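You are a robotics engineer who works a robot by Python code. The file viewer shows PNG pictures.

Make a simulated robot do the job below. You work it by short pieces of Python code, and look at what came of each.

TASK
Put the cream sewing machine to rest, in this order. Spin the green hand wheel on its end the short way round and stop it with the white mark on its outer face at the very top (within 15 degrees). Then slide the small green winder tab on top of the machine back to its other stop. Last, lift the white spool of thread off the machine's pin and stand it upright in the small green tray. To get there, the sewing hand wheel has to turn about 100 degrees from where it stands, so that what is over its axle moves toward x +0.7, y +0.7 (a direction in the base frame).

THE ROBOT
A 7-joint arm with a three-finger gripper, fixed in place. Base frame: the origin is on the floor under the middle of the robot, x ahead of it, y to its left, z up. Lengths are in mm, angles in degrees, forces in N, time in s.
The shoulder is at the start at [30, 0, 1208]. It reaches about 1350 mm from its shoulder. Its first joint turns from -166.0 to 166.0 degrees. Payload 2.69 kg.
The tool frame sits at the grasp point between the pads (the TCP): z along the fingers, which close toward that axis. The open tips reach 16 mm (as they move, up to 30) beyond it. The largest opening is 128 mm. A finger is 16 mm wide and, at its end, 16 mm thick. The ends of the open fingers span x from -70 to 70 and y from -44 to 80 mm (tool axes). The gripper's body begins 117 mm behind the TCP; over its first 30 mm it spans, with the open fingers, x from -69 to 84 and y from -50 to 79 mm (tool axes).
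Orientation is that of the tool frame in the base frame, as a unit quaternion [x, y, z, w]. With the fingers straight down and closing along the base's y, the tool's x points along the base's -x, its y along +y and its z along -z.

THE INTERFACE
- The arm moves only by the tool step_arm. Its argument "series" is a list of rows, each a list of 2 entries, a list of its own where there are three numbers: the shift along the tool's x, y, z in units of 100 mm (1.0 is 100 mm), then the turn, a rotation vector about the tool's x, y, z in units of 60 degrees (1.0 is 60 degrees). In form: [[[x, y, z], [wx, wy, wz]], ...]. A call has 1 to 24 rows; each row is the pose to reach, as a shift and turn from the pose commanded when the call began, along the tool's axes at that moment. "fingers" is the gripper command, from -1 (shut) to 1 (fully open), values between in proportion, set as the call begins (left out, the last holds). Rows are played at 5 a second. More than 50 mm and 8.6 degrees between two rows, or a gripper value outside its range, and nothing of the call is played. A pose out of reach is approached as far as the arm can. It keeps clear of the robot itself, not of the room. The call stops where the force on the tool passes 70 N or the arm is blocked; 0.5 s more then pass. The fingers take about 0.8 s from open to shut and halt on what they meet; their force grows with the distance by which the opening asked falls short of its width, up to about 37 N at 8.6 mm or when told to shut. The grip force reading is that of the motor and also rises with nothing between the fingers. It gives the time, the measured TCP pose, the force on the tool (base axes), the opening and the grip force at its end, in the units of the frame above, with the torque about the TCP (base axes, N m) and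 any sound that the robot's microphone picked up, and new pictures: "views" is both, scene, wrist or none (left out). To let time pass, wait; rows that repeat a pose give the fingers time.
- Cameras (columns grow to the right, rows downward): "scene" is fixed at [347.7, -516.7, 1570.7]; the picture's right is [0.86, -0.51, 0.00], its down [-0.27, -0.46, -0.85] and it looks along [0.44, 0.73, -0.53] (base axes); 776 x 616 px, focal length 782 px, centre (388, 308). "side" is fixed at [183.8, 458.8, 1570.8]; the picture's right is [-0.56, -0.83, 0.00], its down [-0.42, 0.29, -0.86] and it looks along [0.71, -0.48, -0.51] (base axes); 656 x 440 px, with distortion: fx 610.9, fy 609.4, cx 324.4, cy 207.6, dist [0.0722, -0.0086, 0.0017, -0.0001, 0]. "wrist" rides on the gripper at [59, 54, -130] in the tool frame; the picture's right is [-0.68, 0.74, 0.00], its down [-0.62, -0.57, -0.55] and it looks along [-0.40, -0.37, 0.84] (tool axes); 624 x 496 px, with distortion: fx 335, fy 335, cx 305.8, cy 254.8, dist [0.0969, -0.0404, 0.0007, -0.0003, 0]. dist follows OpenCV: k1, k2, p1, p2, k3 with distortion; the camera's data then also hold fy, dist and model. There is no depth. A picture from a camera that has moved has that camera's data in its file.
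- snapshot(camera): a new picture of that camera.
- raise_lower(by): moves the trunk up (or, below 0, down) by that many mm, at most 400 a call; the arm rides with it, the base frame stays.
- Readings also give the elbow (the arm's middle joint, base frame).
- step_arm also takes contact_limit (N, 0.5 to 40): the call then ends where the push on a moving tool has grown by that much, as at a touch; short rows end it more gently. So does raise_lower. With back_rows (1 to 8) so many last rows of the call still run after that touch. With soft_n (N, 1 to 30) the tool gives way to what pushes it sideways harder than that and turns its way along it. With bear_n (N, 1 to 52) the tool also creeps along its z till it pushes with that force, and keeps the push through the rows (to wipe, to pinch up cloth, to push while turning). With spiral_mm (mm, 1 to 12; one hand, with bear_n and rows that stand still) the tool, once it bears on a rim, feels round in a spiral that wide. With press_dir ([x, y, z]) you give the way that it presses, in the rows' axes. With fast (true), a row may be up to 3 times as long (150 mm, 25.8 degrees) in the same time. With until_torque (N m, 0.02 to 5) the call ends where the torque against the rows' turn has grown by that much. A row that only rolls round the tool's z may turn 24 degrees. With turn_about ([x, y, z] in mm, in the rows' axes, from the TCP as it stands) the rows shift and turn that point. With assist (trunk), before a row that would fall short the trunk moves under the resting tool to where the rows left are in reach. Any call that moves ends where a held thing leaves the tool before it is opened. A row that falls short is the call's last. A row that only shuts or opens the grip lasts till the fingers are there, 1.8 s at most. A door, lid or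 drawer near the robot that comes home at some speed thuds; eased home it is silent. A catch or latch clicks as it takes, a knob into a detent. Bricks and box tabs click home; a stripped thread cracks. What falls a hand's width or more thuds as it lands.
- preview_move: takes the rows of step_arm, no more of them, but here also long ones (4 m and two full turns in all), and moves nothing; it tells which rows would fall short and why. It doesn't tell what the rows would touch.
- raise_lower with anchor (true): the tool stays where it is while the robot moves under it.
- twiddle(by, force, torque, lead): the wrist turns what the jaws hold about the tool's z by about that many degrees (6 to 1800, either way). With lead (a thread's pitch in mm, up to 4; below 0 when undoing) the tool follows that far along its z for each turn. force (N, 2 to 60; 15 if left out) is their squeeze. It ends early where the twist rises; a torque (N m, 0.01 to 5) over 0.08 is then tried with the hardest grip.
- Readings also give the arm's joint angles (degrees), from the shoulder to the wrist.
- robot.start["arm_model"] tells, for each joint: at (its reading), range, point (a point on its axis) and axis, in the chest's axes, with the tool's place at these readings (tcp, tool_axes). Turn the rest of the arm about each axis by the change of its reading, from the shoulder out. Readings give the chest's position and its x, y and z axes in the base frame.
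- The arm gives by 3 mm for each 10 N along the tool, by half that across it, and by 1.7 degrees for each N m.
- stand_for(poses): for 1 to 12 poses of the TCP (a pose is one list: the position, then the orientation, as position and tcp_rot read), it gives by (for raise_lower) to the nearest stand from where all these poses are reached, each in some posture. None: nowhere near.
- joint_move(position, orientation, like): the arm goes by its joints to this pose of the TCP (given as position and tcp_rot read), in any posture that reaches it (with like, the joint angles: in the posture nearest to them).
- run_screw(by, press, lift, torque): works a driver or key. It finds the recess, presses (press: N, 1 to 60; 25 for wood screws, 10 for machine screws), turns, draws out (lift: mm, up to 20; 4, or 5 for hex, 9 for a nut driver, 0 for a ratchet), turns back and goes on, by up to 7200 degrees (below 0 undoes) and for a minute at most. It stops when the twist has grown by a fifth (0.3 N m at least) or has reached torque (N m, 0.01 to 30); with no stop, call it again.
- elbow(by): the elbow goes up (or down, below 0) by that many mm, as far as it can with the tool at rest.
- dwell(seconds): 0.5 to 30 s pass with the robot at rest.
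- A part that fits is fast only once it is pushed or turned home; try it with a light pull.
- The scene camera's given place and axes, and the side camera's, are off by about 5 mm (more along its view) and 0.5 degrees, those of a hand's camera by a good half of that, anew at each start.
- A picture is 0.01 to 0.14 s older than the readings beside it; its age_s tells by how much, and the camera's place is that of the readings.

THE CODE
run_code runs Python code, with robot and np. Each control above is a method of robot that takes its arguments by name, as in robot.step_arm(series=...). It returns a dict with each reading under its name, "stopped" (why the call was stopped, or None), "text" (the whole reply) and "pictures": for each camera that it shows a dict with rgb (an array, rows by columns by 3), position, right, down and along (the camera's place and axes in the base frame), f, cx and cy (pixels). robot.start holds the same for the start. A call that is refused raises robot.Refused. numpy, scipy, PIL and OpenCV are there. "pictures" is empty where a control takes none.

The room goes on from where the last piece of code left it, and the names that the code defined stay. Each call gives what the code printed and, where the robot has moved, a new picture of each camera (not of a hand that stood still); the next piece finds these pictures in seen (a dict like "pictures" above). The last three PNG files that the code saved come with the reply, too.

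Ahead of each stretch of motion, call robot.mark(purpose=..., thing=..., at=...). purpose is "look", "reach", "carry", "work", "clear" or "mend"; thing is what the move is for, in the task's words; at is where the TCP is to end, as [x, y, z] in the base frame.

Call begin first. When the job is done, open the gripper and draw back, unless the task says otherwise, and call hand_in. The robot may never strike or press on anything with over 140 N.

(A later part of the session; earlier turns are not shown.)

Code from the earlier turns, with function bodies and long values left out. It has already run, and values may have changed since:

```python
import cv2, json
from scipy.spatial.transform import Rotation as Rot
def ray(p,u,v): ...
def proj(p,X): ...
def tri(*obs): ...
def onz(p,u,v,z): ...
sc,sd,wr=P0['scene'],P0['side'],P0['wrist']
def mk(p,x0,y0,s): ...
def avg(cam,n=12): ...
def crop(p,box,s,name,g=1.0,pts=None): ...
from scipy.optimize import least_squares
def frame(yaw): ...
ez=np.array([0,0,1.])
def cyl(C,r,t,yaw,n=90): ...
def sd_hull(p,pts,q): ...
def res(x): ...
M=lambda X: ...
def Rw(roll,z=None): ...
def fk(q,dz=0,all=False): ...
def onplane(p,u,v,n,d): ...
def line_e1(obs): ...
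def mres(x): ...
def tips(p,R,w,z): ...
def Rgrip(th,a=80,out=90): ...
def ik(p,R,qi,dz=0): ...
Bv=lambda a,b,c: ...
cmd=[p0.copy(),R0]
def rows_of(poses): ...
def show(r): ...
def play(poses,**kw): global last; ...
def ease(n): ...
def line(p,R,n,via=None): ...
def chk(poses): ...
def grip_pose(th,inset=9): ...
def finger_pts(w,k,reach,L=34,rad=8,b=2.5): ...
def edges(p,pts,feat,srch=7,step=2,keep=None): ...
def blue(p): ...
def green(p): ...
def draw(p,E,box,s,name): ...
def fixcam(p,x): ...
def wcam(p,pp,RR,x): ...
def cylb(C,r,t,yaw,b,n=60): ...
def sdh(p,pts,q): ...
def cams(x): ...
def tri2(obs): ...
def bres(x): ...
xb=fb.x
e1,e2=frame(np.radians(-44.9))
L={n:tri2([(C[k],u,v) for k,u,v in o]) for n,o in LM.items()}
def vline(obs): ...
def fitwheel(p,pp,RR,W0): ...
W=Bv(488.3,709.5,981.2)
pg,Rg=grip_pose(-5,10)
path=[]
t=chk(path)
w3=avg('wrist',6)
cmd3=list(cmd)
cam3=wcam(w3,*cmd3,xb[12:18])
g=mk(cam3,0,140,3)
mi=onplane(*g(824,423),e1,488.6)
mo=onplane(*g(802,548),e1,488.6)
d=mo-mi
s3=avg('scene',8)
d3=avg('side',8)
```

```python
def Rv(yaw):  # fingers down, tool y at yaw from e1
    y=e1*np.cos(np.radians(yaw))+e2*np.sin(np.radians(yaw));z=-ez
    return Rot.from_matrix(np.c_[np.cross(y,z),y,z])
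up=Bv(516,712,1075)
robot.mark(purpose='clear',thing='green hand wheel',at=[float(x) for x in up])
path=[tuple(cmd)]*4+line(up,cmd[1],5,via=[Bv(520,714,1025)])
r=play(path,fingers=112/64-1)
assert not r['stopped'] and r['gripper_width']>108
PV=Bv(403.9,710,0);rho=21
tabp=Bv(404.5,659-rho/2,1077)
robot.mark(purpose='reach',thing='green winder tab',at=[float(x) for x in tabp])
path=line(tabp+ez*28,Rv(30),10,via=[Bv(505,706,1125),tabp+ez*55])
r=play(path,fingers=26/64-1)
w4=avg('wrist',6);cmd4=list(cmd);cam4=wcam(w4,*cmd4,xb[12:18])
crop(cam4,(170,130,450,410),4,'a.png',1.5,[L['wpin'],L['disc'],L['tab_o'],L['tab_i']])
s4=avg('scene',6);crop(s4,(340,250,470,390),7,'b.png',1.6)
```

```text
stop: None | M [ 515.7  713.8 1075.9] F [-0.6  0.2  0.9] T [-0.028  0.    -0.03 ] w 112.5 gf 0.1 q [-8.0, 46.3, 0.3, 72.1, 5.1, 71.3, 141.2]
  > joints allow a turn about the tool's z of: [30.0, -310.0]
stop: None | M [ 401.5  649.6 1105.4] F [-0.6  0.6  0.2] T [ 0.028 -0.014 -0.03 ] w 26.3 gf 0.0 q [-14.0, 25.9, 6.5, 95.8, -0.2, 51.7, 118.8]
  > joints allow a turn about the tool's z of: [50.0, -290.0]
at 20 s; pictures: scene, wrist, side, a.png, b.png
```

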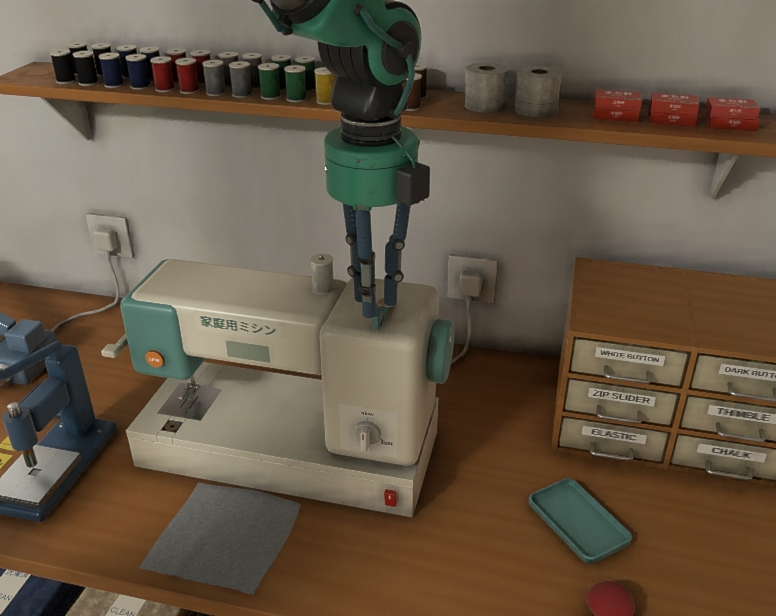

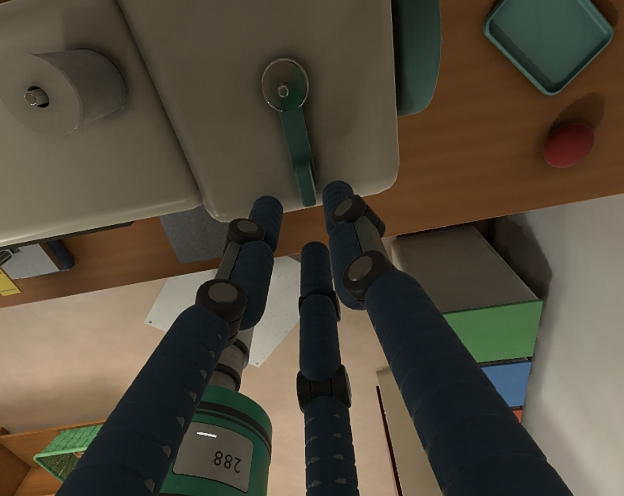

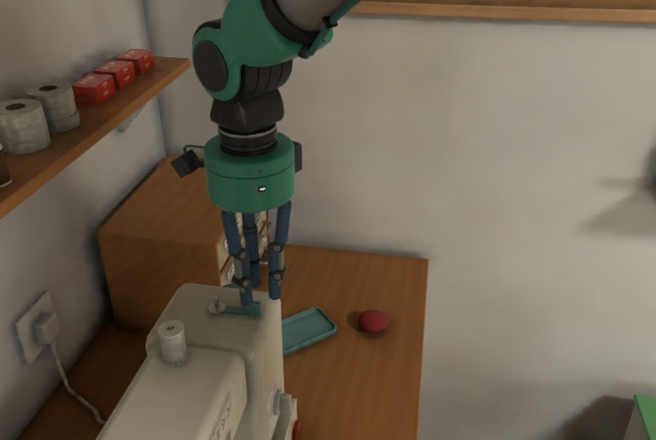

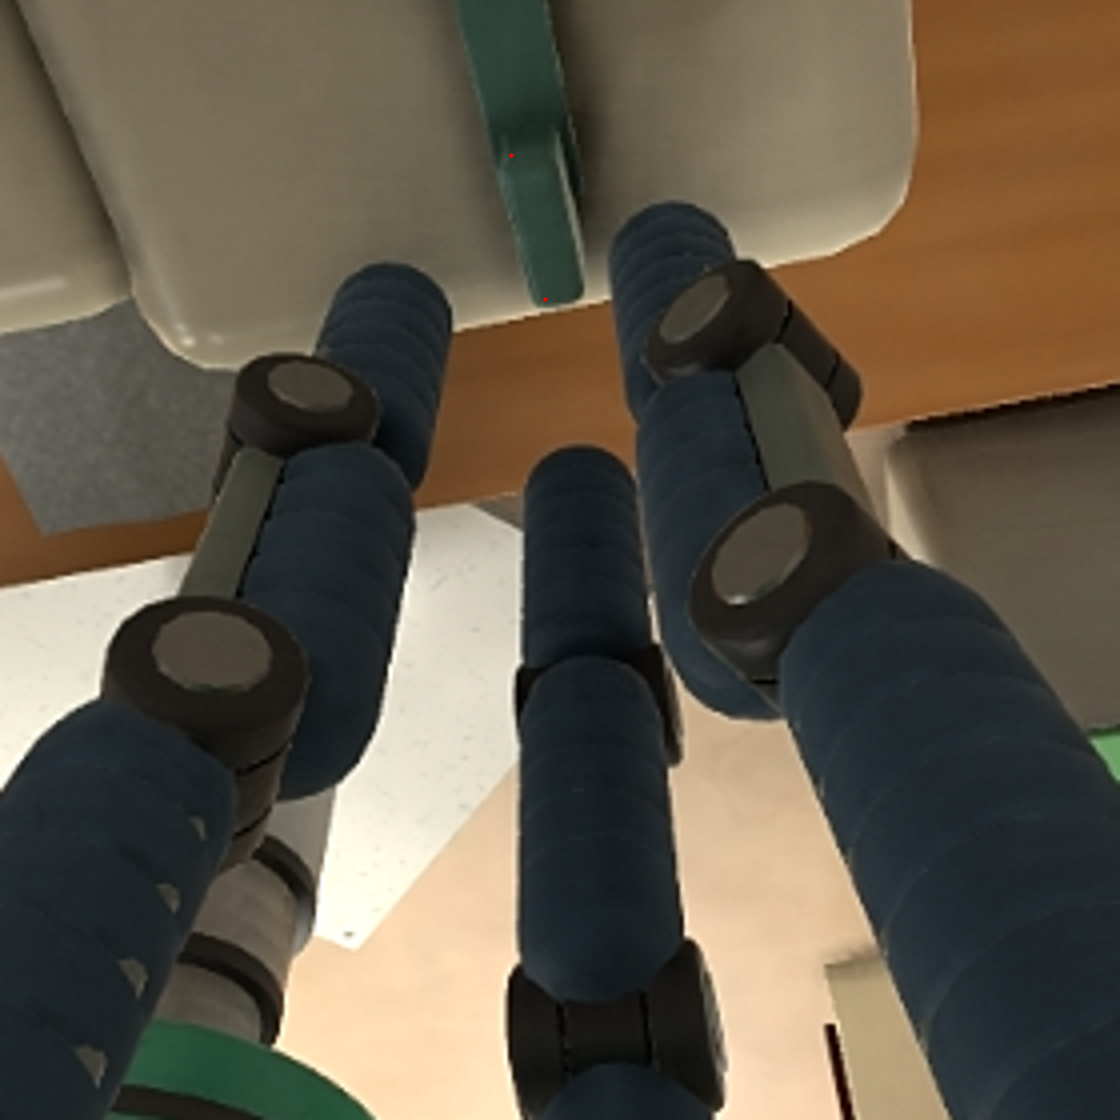

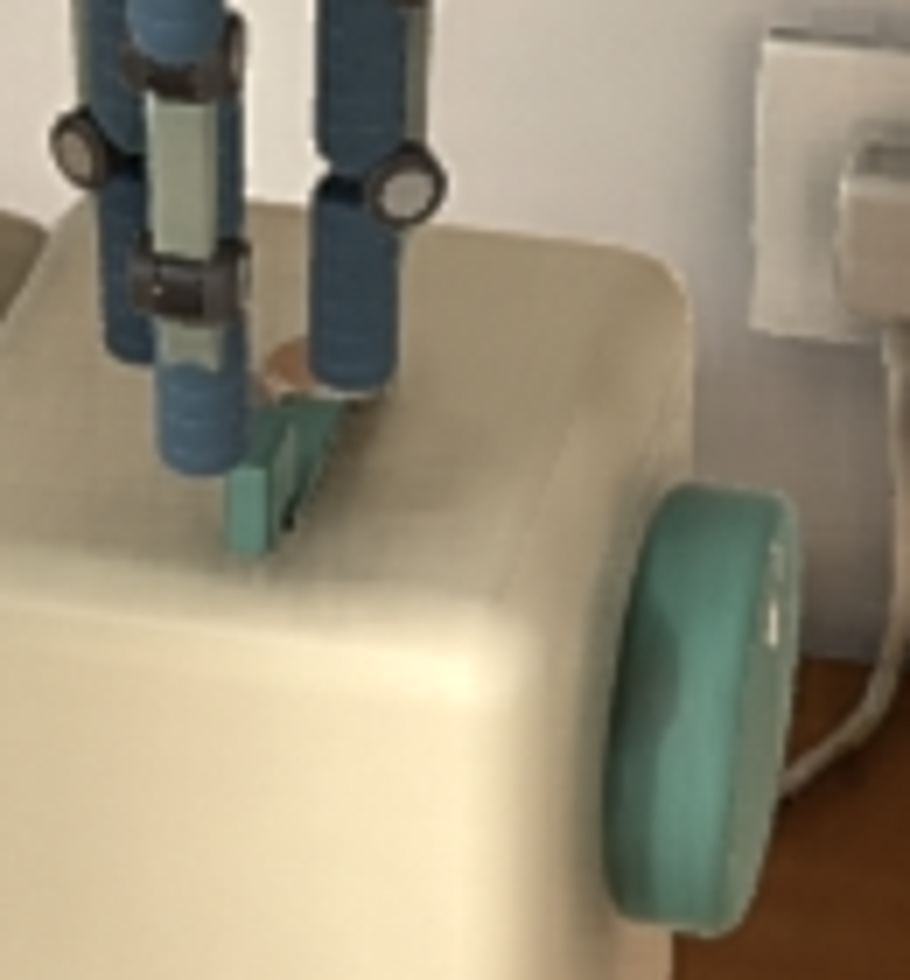

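```python
d4=avg('side',6)
SC=lambda p:fixcam(p,xb[0:6]);SD=lambda p:fixcam(p,xb[6:12])
obs=[]
for cam,ks in((SC(s4),(0,1)),(SD(d4),(1,)),(cam4,(0,1,2))):
    for k in ks:
        X=cmd[0]+cmd[1].apply(finger_pts(26.3,k,29));tip=proj(cam,X[-36:].mean(0))[0];base=proj(cam,X[:36].mean(0))[0]
        obs.append((cam,k,edges(cam,X,blue(cam),4,1.5,lambda x:np.dot(x-base,tip-base)/np.dot(tip-base,tip-base)>.6)))
f=least_squares(lambda x:np.concatenate([sdh(cam,cmd[0]+(0 if cam is cam4 else 1)*x[:3]+cmd[1].apply(finger_pts(26.3,k,x[3],rad=7.85)),E) for cam,k,E in obs]),[0,0,0,29],loss='cauchy')
print('hand offset',M(f.x[:3]),'reach',f.x[3])
crop(cam4,(0,20,160,160),7,'a.png',1.6,[L['spool']])
crop(cam4,(230,40,370,220),6,'b.png',1.6,[L['wpin'],L['disc']])
```

```text
hand offset [-2.3  1.6 -0.8] reach 29.581923013238036
at 20 s; pictures: a.png, b.png
```

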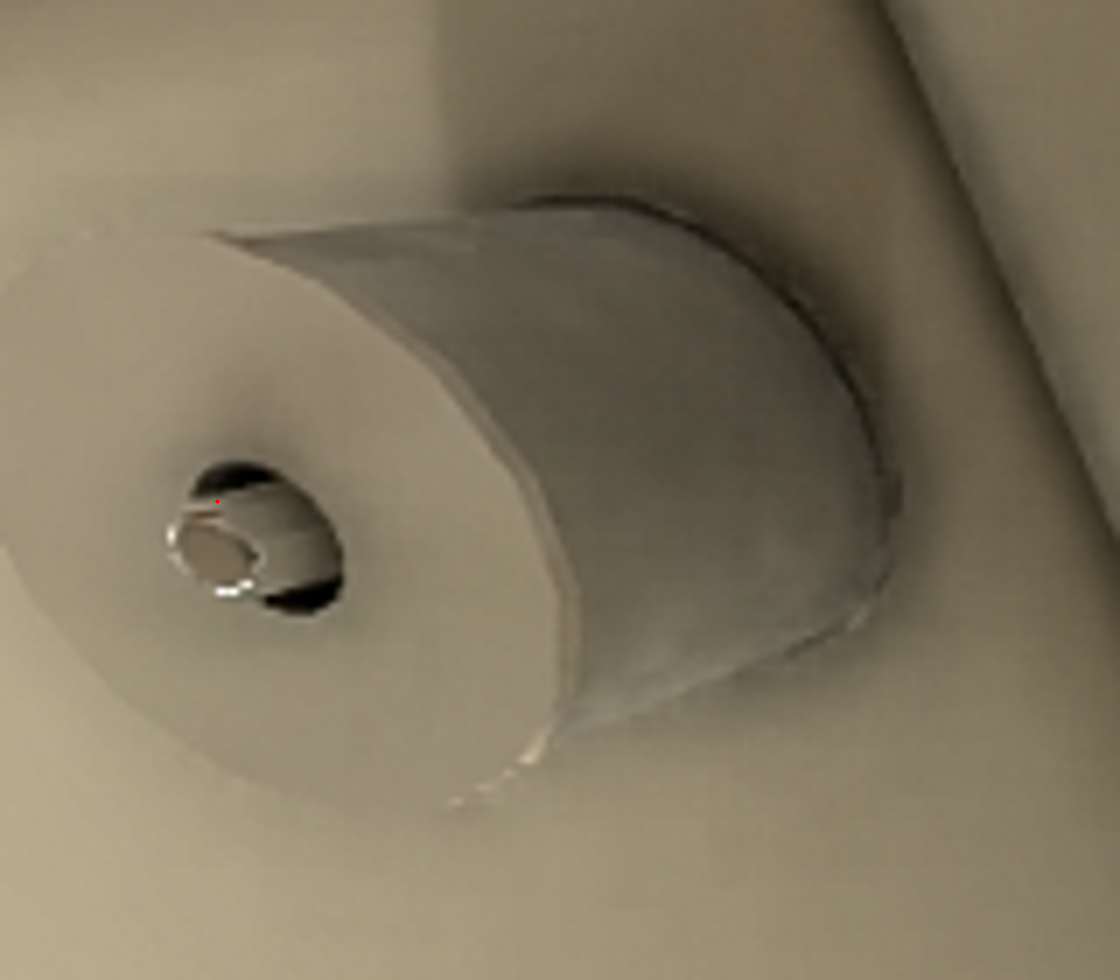

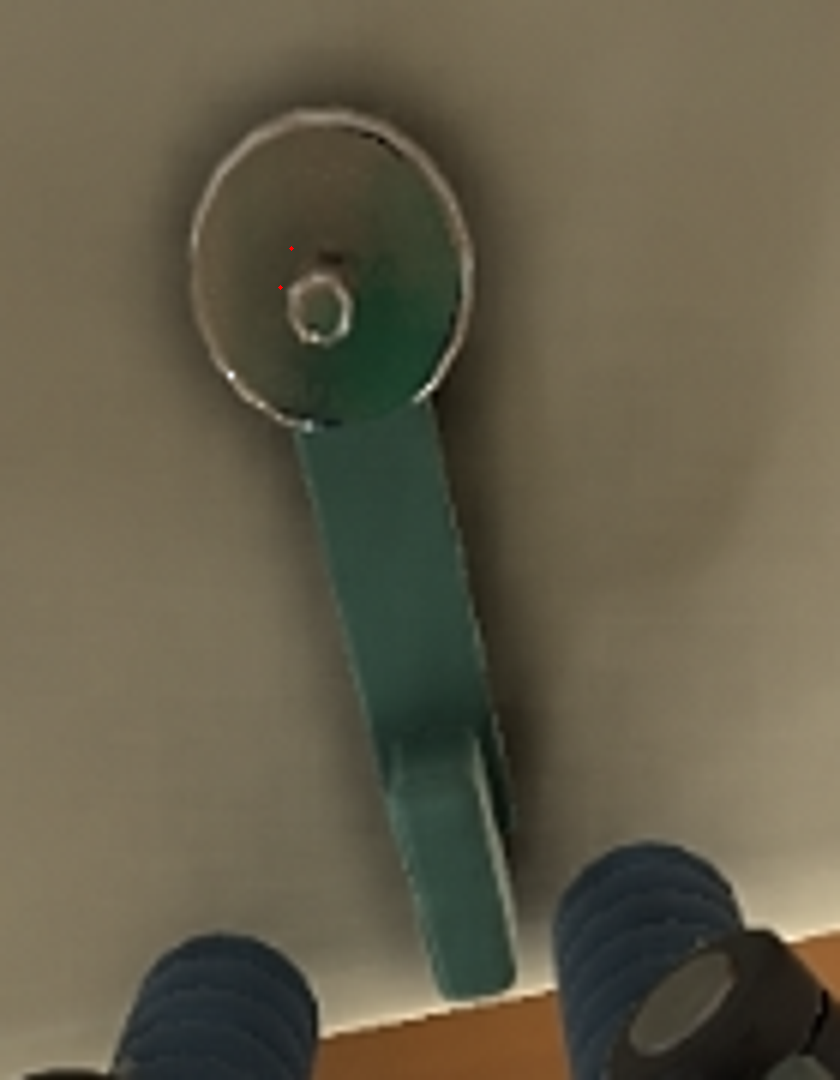

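```python
cmd[0]=cmd[0]+Bv(-2.4,1.3,-0.4);cmd4=list(cmd);cam4=wcam(w4,*cmd4,xb[12:18])
r=play(line(tabp,Rv(30),4),contact_limit=5)
assert not r['stopped']
def tabpose(phi):
    Q=Rot.from_rotvec(ez*np.radians(phi));return PV+Q.apply(tabp-PV),Q*Rv(30)
robot.mark(purpose='work',thing='green winder tab',at=[float(x) for x in tabpose(-40)[0]])
r=play([tabpose(-a) for a in np.r_[np.arange(1.5,12.1,1.5),np.arange(14,40.1,2)]],contact_limit=5)
```

```text
stop: None | M [ 406.3  647.9 1075.7] F [-0.4 -0.4 -0.2] T [ 0.007  0.007 -0.01 ] w 26.3 gf 0.1 q [-13.6, 27.2, 7.7, 95.9, -0.1, 49.3, 118.4]
  > joints allow a turn about the tool's z of: [50.0, -290.0]
stop: stopped in row 17: the force on the tool changed by as much as was asked; the commanded pose now lies on the row's line, as far along as the tool got | M [ 381.2  653.1 1075.4] F [ 1.5 -0.4  0.6] T [-0.028 -0.085  0.01 ] w 26.2 gf 1.3 q [-15.6, 26.0, 8.5, 96.7, -0.5, 48.8, 147.1]
  > joints allow a turn about the tool's z of: [20.0, -320.0]
  > stopped in row 17: the force on the tool changed by as much as was asked; the commanded pose now lies on the row's line, as far along as the tool got
at 25 s; pictures: scene, wrist, side
```

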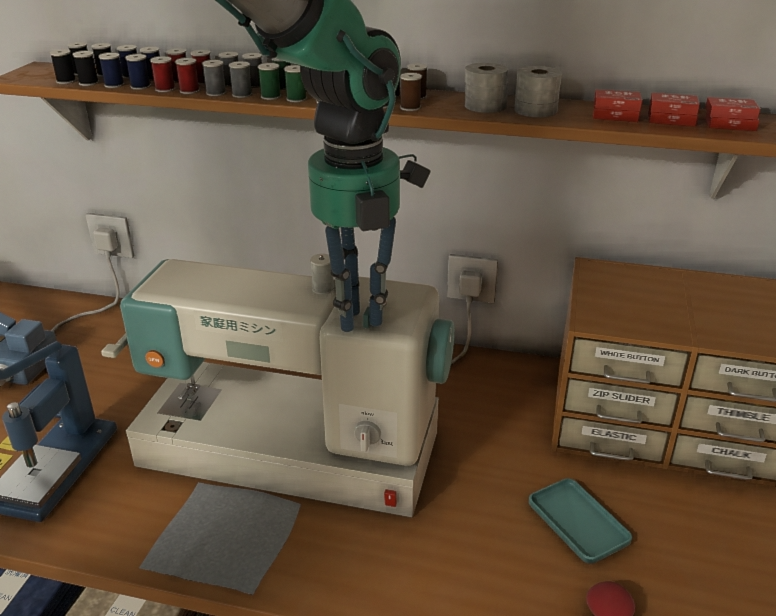

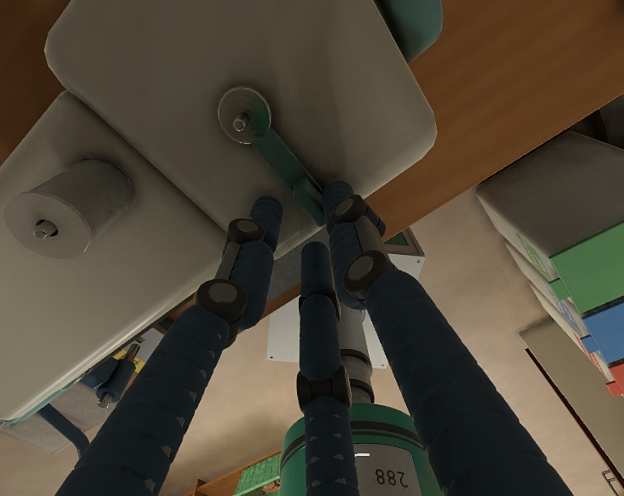

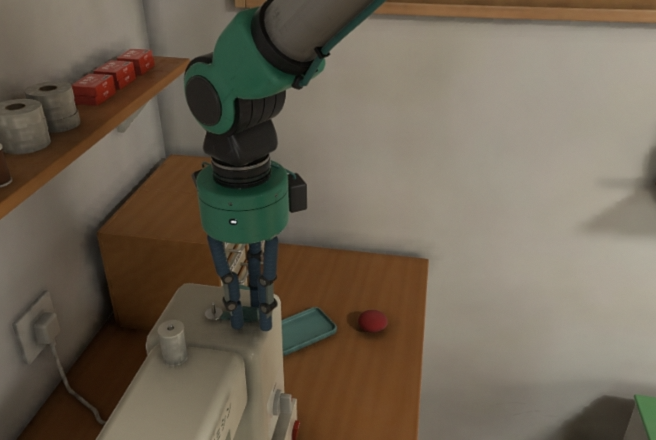

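```python
w5=avg('wrist',6);s5=avg('scene',6);d5=avg('side',6)
yawn=np.degrees(np.arctan2(cmd[1].apply([0,1,0])@e2,cmd[1].apply([0,1,0])@e1));print('yaw',yawn,M(tabpose(yawn-30)[0]),M(cmd[1].apply([0,0,100])))
cam5=wcam(w5,*cmd,xb[12:18])
crop(cam5,(190,60,380,250),6,'a.png',1.7,[L['wpin'],L['disc'],L['tab_o'],L['tab_i']])
crop(SD(d5),(195,275,275,335),14,'b.png',1.6,[L['wpin'],L['disc'],L['tab_o'],L['tab_i']])
print('disc now',M(onz(cam5,243.5,114.5,1043.3)),'pin',M(onz(cam5,239,125,1060)),'spool pin',M(onz(cam5,39,235,1089)))
print('disc before',M(onz(cam4,284.8,84.5,1043.3)),'pin',M(onz(cam4,283,90.7,1060)),'spool pin',M(onz(cam4,30.3,99,1089)))
```

```text
yaw 3.674477592533887 [ 377.2  654.6 1077. ] [   0.8   -0.1 -100. ]
disc now [ 391.3  710.  1043.3] pin [ 391.2  709.1 1060. ] spool pin [ 311.  729. 1089.]
disc before [ 404.4  709.6 1043.3] pin [ 404.3  709.1 1060. ] spool pin [ 311.5  729.3 1089. ]
at 25 s; pictures: a.png, b.png
```

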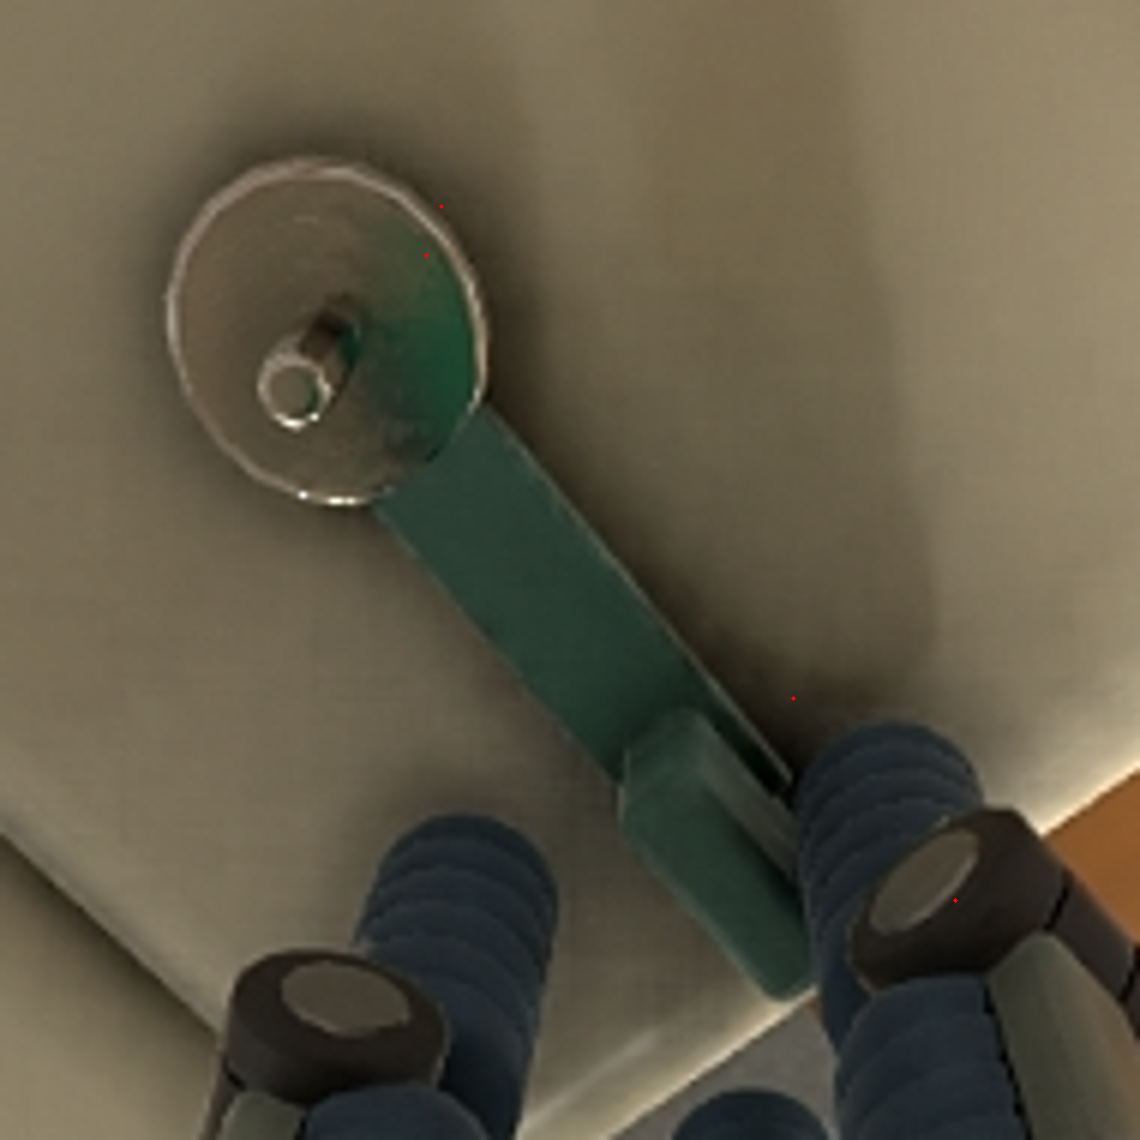

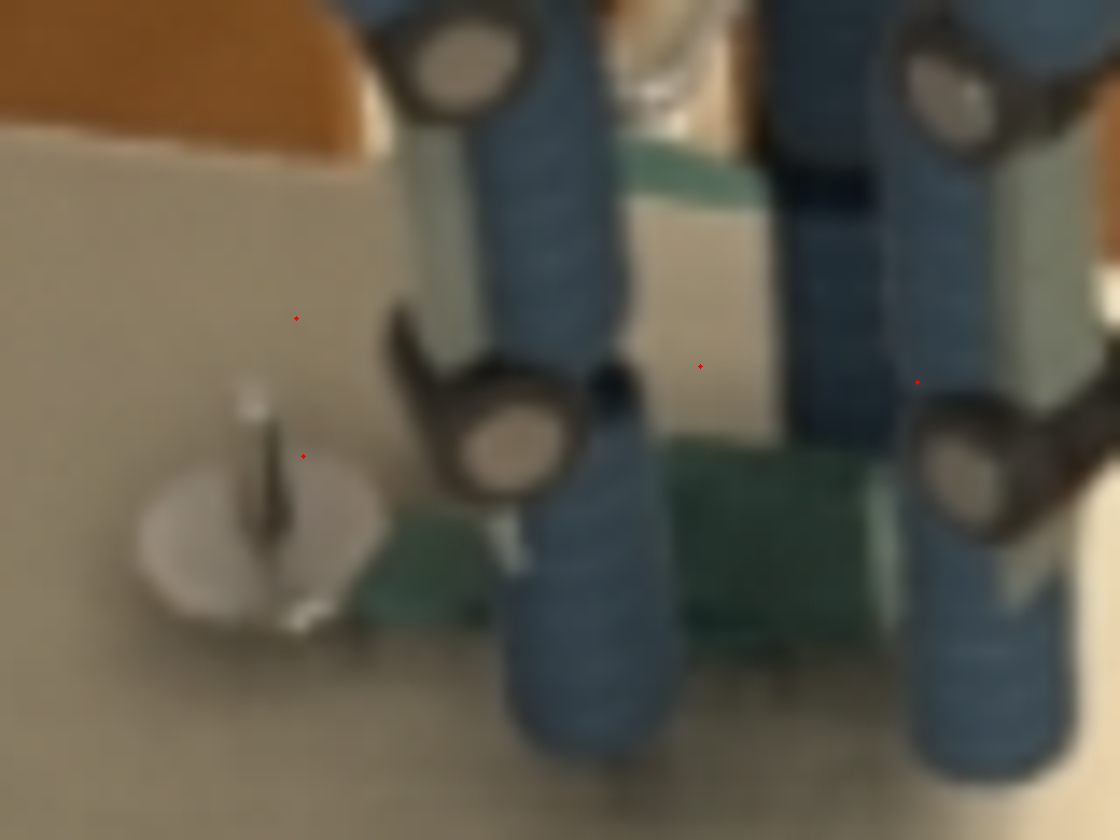

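```python
pA=cmd[0].copy();RA=cmd[1]
robot.mark(purpose='work',thing='green winder tab',at=[float(x) for x in pA-2*e1])
r=play([(pA-e1*k,RA) for k in np.arange(0.8,8.1,0.8)],contact_limit=7)
w6=avg('wrist',6);d6=avg('side',6);cam6=wcam(w6,*cmd,xb[12:18])
crop(SD(d6),(195,275,275,335),14,'b.png',1.6,[L['wpin'],L['disc'],L['tab_o'],L['tab_i']])
g_=lambda p,b:np.asarray(p['rgb'],np.float32)[b[1]:b[3],b[0]:b[2]].mean(2)
def shift(p,q,b):
    Wm=np.eye(2,3,dtype=np.float32);return cv2.findTransformECC(g_(p,b),g_(q,b),Wm,cv2.MOTION_TRANSLATION)[1][:,2]
print('disc shift px',shift(w5,w6,(210,80,280,150)),'spool shift px',shift(w5,w6,(20,200,80,255)),'side',shift(d5,d6,(202,300,223,324)))
```

```text
stop: stopped in row 4: the force on the tool changed by as much as was asked; the commanded pose now lies on the row's line, as far along as the tool got | M [ 381.   653.  1075.4] F [ 4.   0.1 -1.1] T [-0.    -0.071  0.04 ] w 26.7 gf 1.8 q [-15.6, 25.9, 8.5, 96.7, -0.5, 48.7, 147.1]
  > joints allow a turn about the tool's z of: [20.0, -320.0]
  > stopped in row 4: the force on the tool changed by as much as was asked; the commanded pose now lies on the row's line, as far along as the tool got
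disc shift px [ 0.47818005 -0.3979587 ] spool shift px [ 0.3251267  -0.60053825] side [-0.01474158 -0.0265682 ]
at 27 s; pictures: scene, wrist, side, b.png
```

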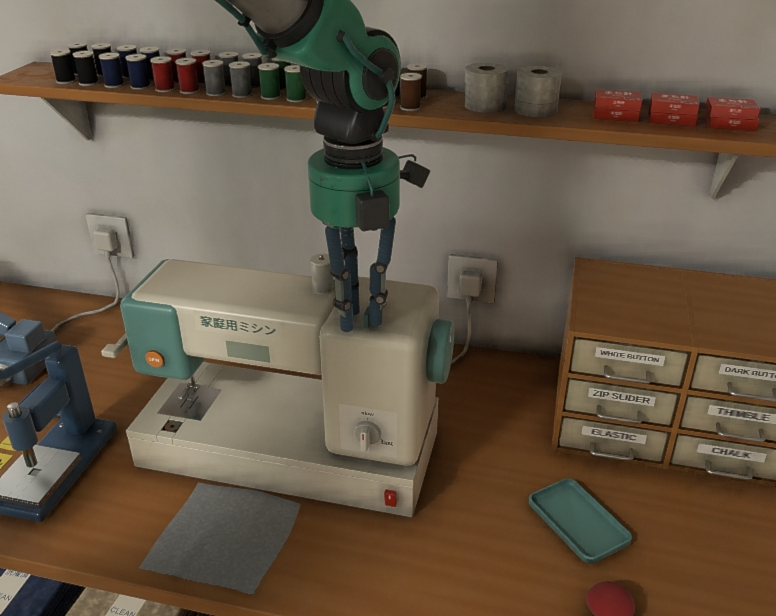

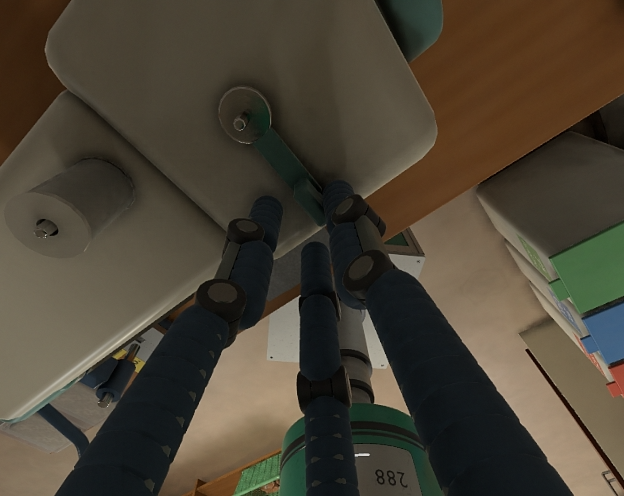

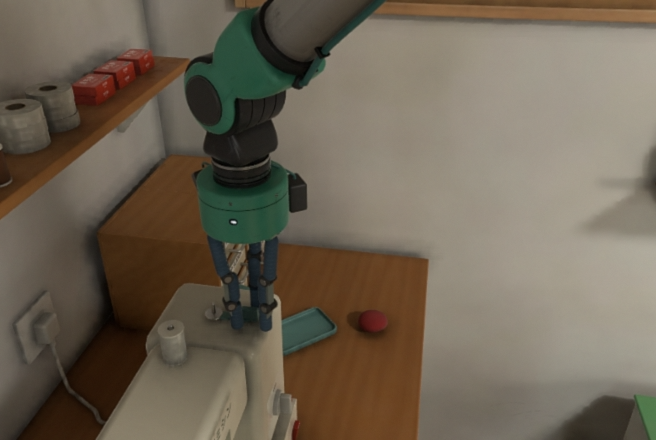

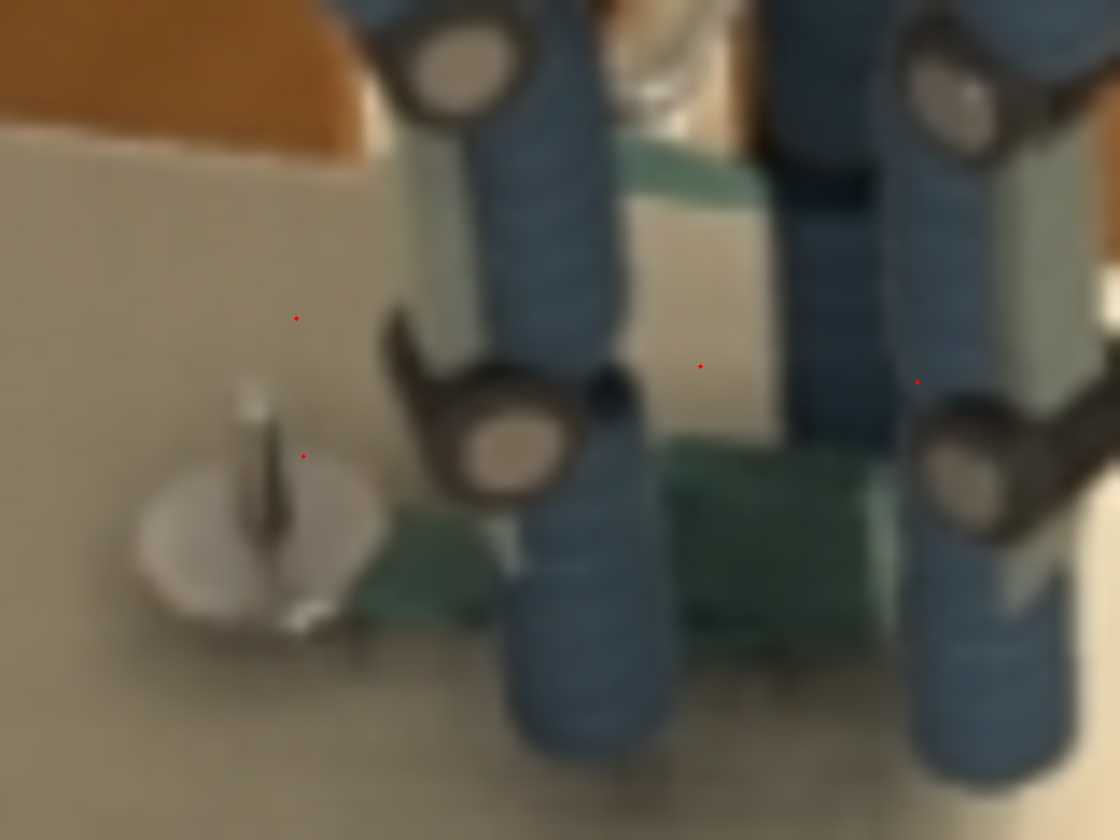

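```python
SP=Bv(311.6,729.8,1084.2)
over=SP+ez*50
robot.mark(purpose='reach',thing='white spool of thread',at=[float(x) for x in SP-2*ez])
path=line(over,Rv(3),12,via=[cmd[0]+Bv(3,0,45),cmd[0]+Bv(-10,12,80),over+Bv(10,-10,18)])
print(np.array([M(p) for p,_ in path]))
r=play(path,fingers=54/64-1)
w7=avg('wrist',6);s7=avg('scene',6);d7=avg('side',6);cam7=wcam(w7,*cmd,xb[12:18])
crop(cam7,(200,110,420,330),5,'a.png',1.6,[SP,SP+5*ez])
crop(SC(s7),(280,200,420,340),7,'b.png',1.6,[SP,SP-48*ez])
```

```text
[[ 381.4  653.2 1084.5]
 [ 380.9  654.2 1096. ]
 [ 379.   656.8 1108.6]
 [ 374.7  661.6 1120.9]
 [ 368.   669.1 1131.6]
 [ 358.8  679.  1139.5]
 [ 348.1  690.6 1144.2]
 [ 337.1  702.5 1145.7]
 [ 327.1  713.3 1144.5]
 [ 319.3  721.7 1141.4]
 [ 314.2  727.1 1137.7]
 [ 311.6  729.8 1134.2]]
stop: None | M [ 312.   729.3 1135.3] F [-0.5 -0.2 -0.1] T [0.    0.014 0.02 ] w 53.6 gf 0.1 q [-22.7, 27.4, 6.0, 89.9, 0.4, 56.8, 154.2]
  > joints allow a turn about the tool's z of: [10.0, -320.0]
at 30 s; pictures: scene, wrist, side, a.png, b.png
```

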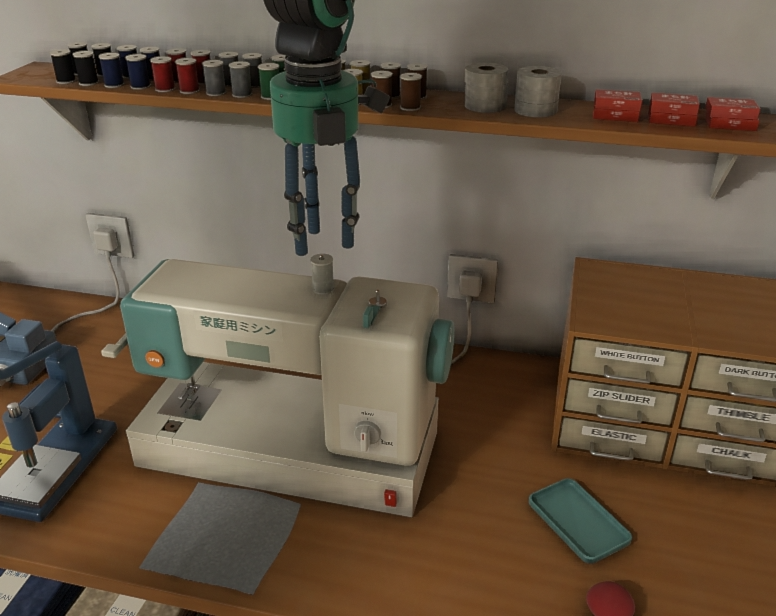

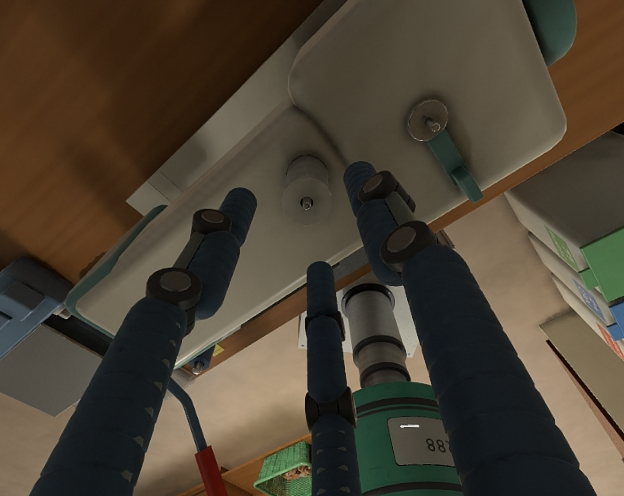

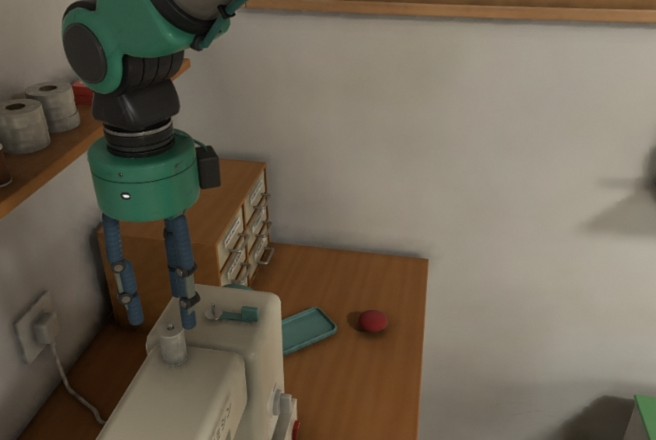

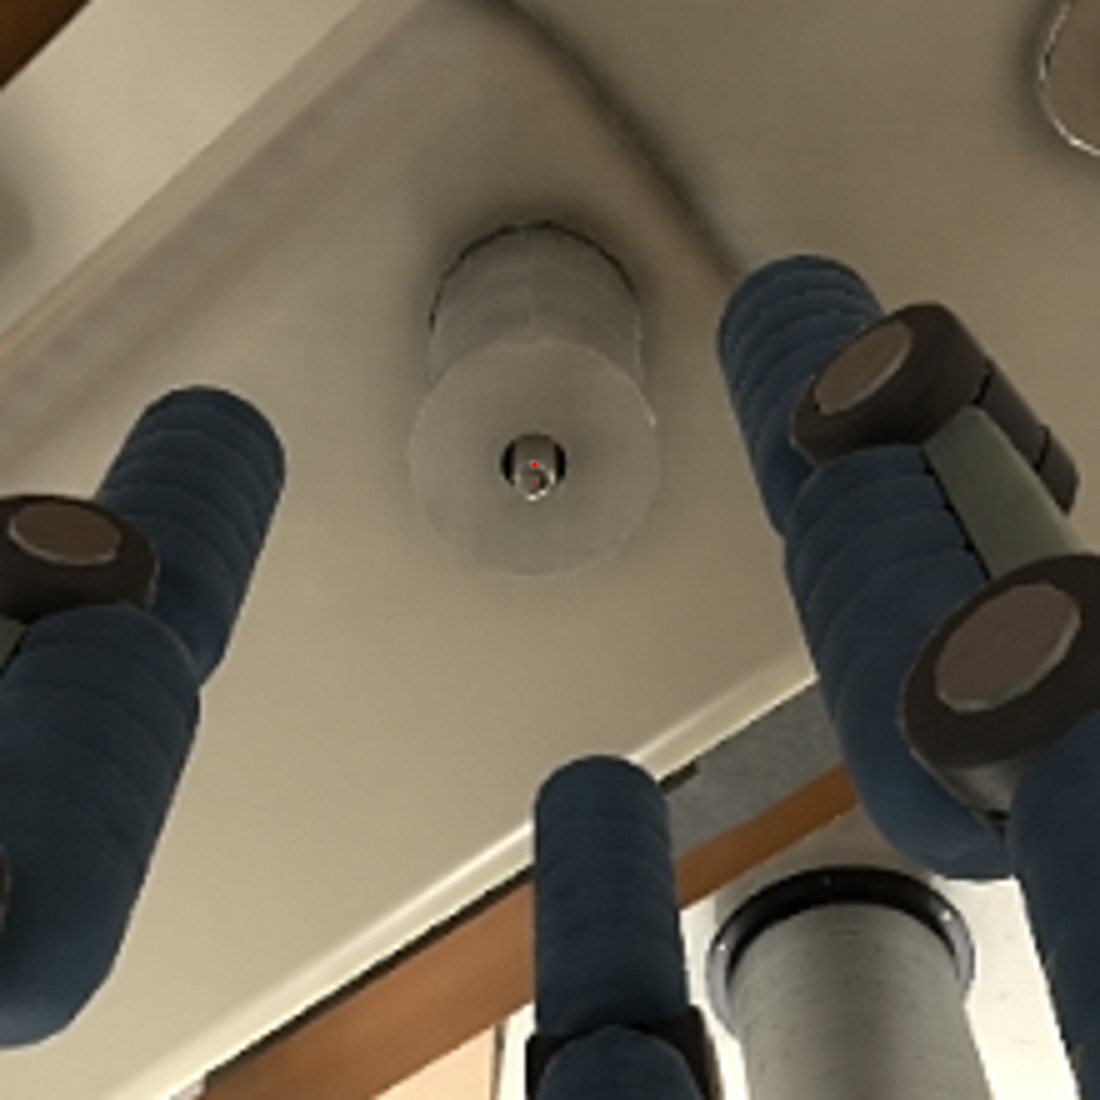

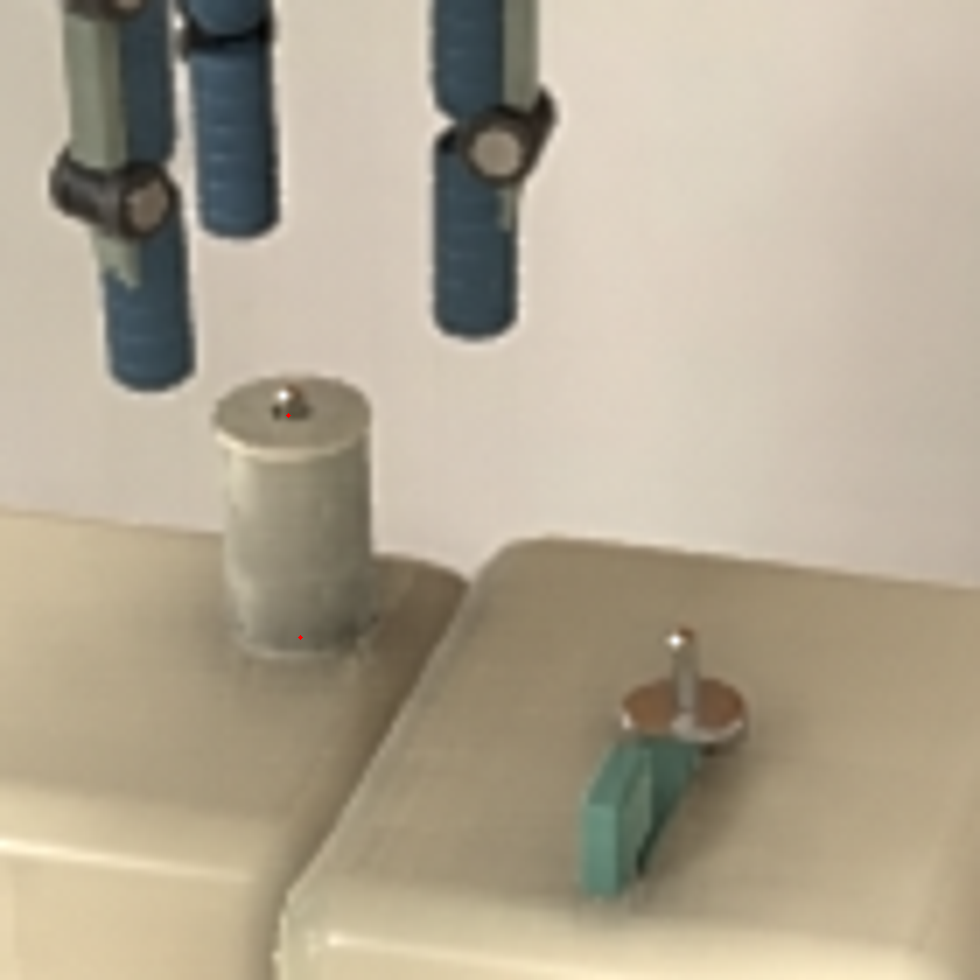

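```python
print('tab disc',M(onz(cam7,427.5,120,1043.3)),shift(d6,d7,(202,300,223,324)))
gp=SP-3*ez
r=play(line(gp,Rv(3),6),contact_limit=6)
assert not r['stopped']
r=play([tuple(cmd)]*5,fingers=23/64-1)
print('tray centre',M(np.mean([L[k] for k in('t1','t2','t3','t4')],0)))
print('handle',line_e1([(SC(sc),628,385),(SD(sd),267,196)]),'box',M(tri2([(SC(sc),566,335),(SD(sd),216,247)])))
```

```text
tab disc [ 391.4  709.8 1043.3] [-0.6136662   0.03798446]
stop: None | M [ 311.8  729.3 1083.1] F [0.  0.3 0.6] T [0.007 0.007 0.06 ] w 53.6 gf 0.1 q [-22.7, 29.0, 8.2, 90.7, 0.5, 52.1, 154.1]
  > joints allow a turn about the tool's z of: [10.0, -320.0]
stop: None | M [ 311.8  729.5 1082.7] F [-0.1  0.4 -0.1] T [-0.021 -0.007  0.04 ] w 26.8 gf 11.4 q [-22.7, 29.1, 8.2, 90.7, 0.5, 52.0, 154.1]
  > mean force: [0.33, -0.19, 0.18]
  > joints allow a turn about the tool's z of: [10.0, -320.0]
tray centre [681.5 665.6 770.3]
handle (array([793.7196378 , 905.47083427]), array([], dtype=float64)) box [635.4 797.8 972.7]
at 34 s; pictures: scene, wrist, side
```

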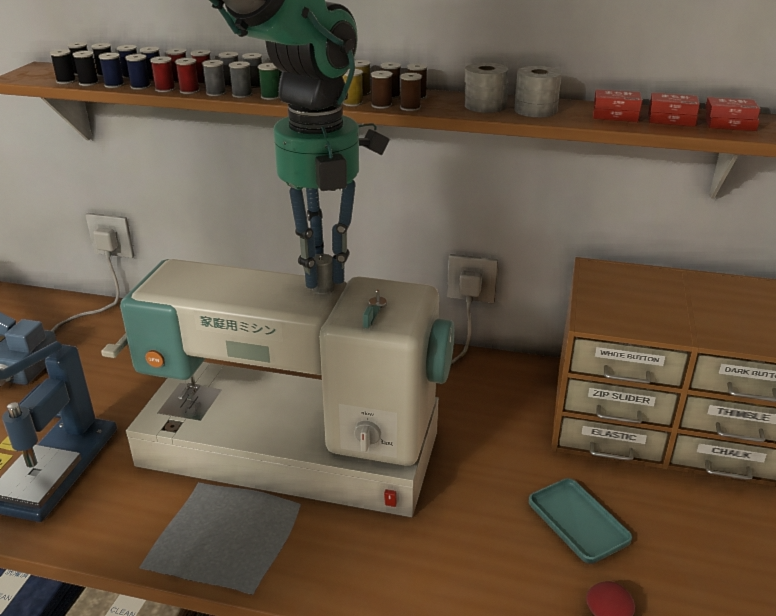

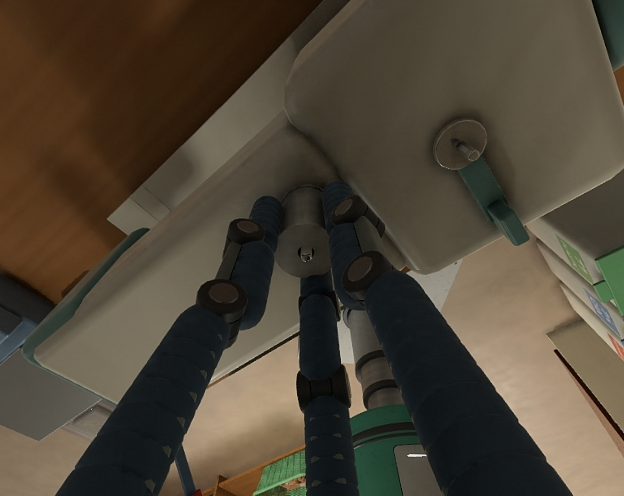

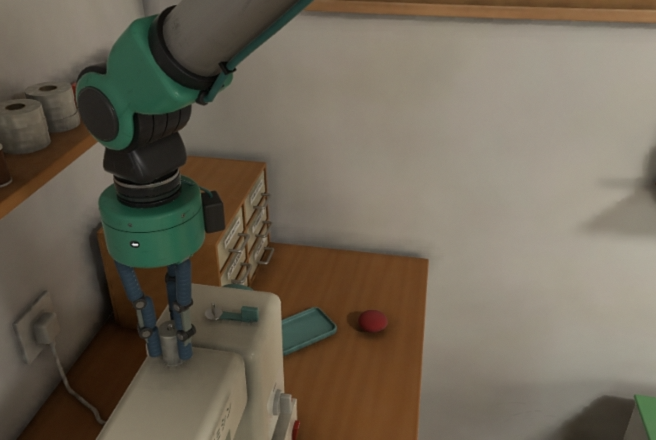

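```python
TR=Bv(681.5,664,801)
robot.mark(purpose='carry',thing='white spool of thread',at=[float(x) for x in TR])
r=play(line(gp+62*ez,Rv(3),7),contact_limit=8)
assert not r['stopped'] and r['gripper_width']>25
path=line(TR+30*ez,Rv(-15),22,via=[Bv(400,722,1190),Bv(690,650,1190),Bv(682,660,1000)])
print(np.array([M(p) for p,_ in path])[::2]);t=chk(path)
assert 'every row is in reach' in t['text']
r=play(path)
w8=avg('wrist',6);s8=avg('scene',6);cam8=wcam(w8,*cmd,xb[12:18])
crop(cam8,(130,30,490,330),3,'a.png',1.6,[TR-42*ez]+[L[k] for k in('t1','t2','t3','t4')])
crop(SC(s8),(500,420,660,580),6,'b.png',1.6,[TR-42*ez,cmd[0]-42*ez])
```

```text
stop: None | M [ 311.3  729.8 1146.2] F [0.4 0.8 0. ] T [-0.007  0.021 -0.01 ] w 26.4 gf 11.3 q [-22.7, 26.6, 6.4, 89.4, 0.5, 57.5, 154.1]
  > joints allow a turn about the tool's z of: [10.0, -320.0]
[[ 321.5  728.8 1147.8]
 [ 353.7  724.  1157.8]
 [ 403.2  714.9 1164.8]
 [ 465.7  702.4 1163.3]
 [ 531.9  688.7 1148.3]
 [ 591.3  676.4 1117.1]
 [ 636.2  667.6 1070.6]
 [ 663.9  663.  1013.1]
 [ 677.1  661.8  951.8]
 [ 681.1  662.5  894.7]
 [ 681.6  663.6  848.5]]
max step 34.9 1.0
every row is in reach
stop: None | M [679.1 664.6 833.2] F [ 0.7  0.3 -0.1] T [ 0.035 -0.021  0.02 ] w 26.4 gf 11.4 q [0.6, 58.2, 10.3, 62.4, 0.2, 49.3, 149.4]
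  > joints allow a turn about the tool's z of: [20.0, -320.0]
at 41 s; pictures: scene, wrist, side, a.png, b.png
```

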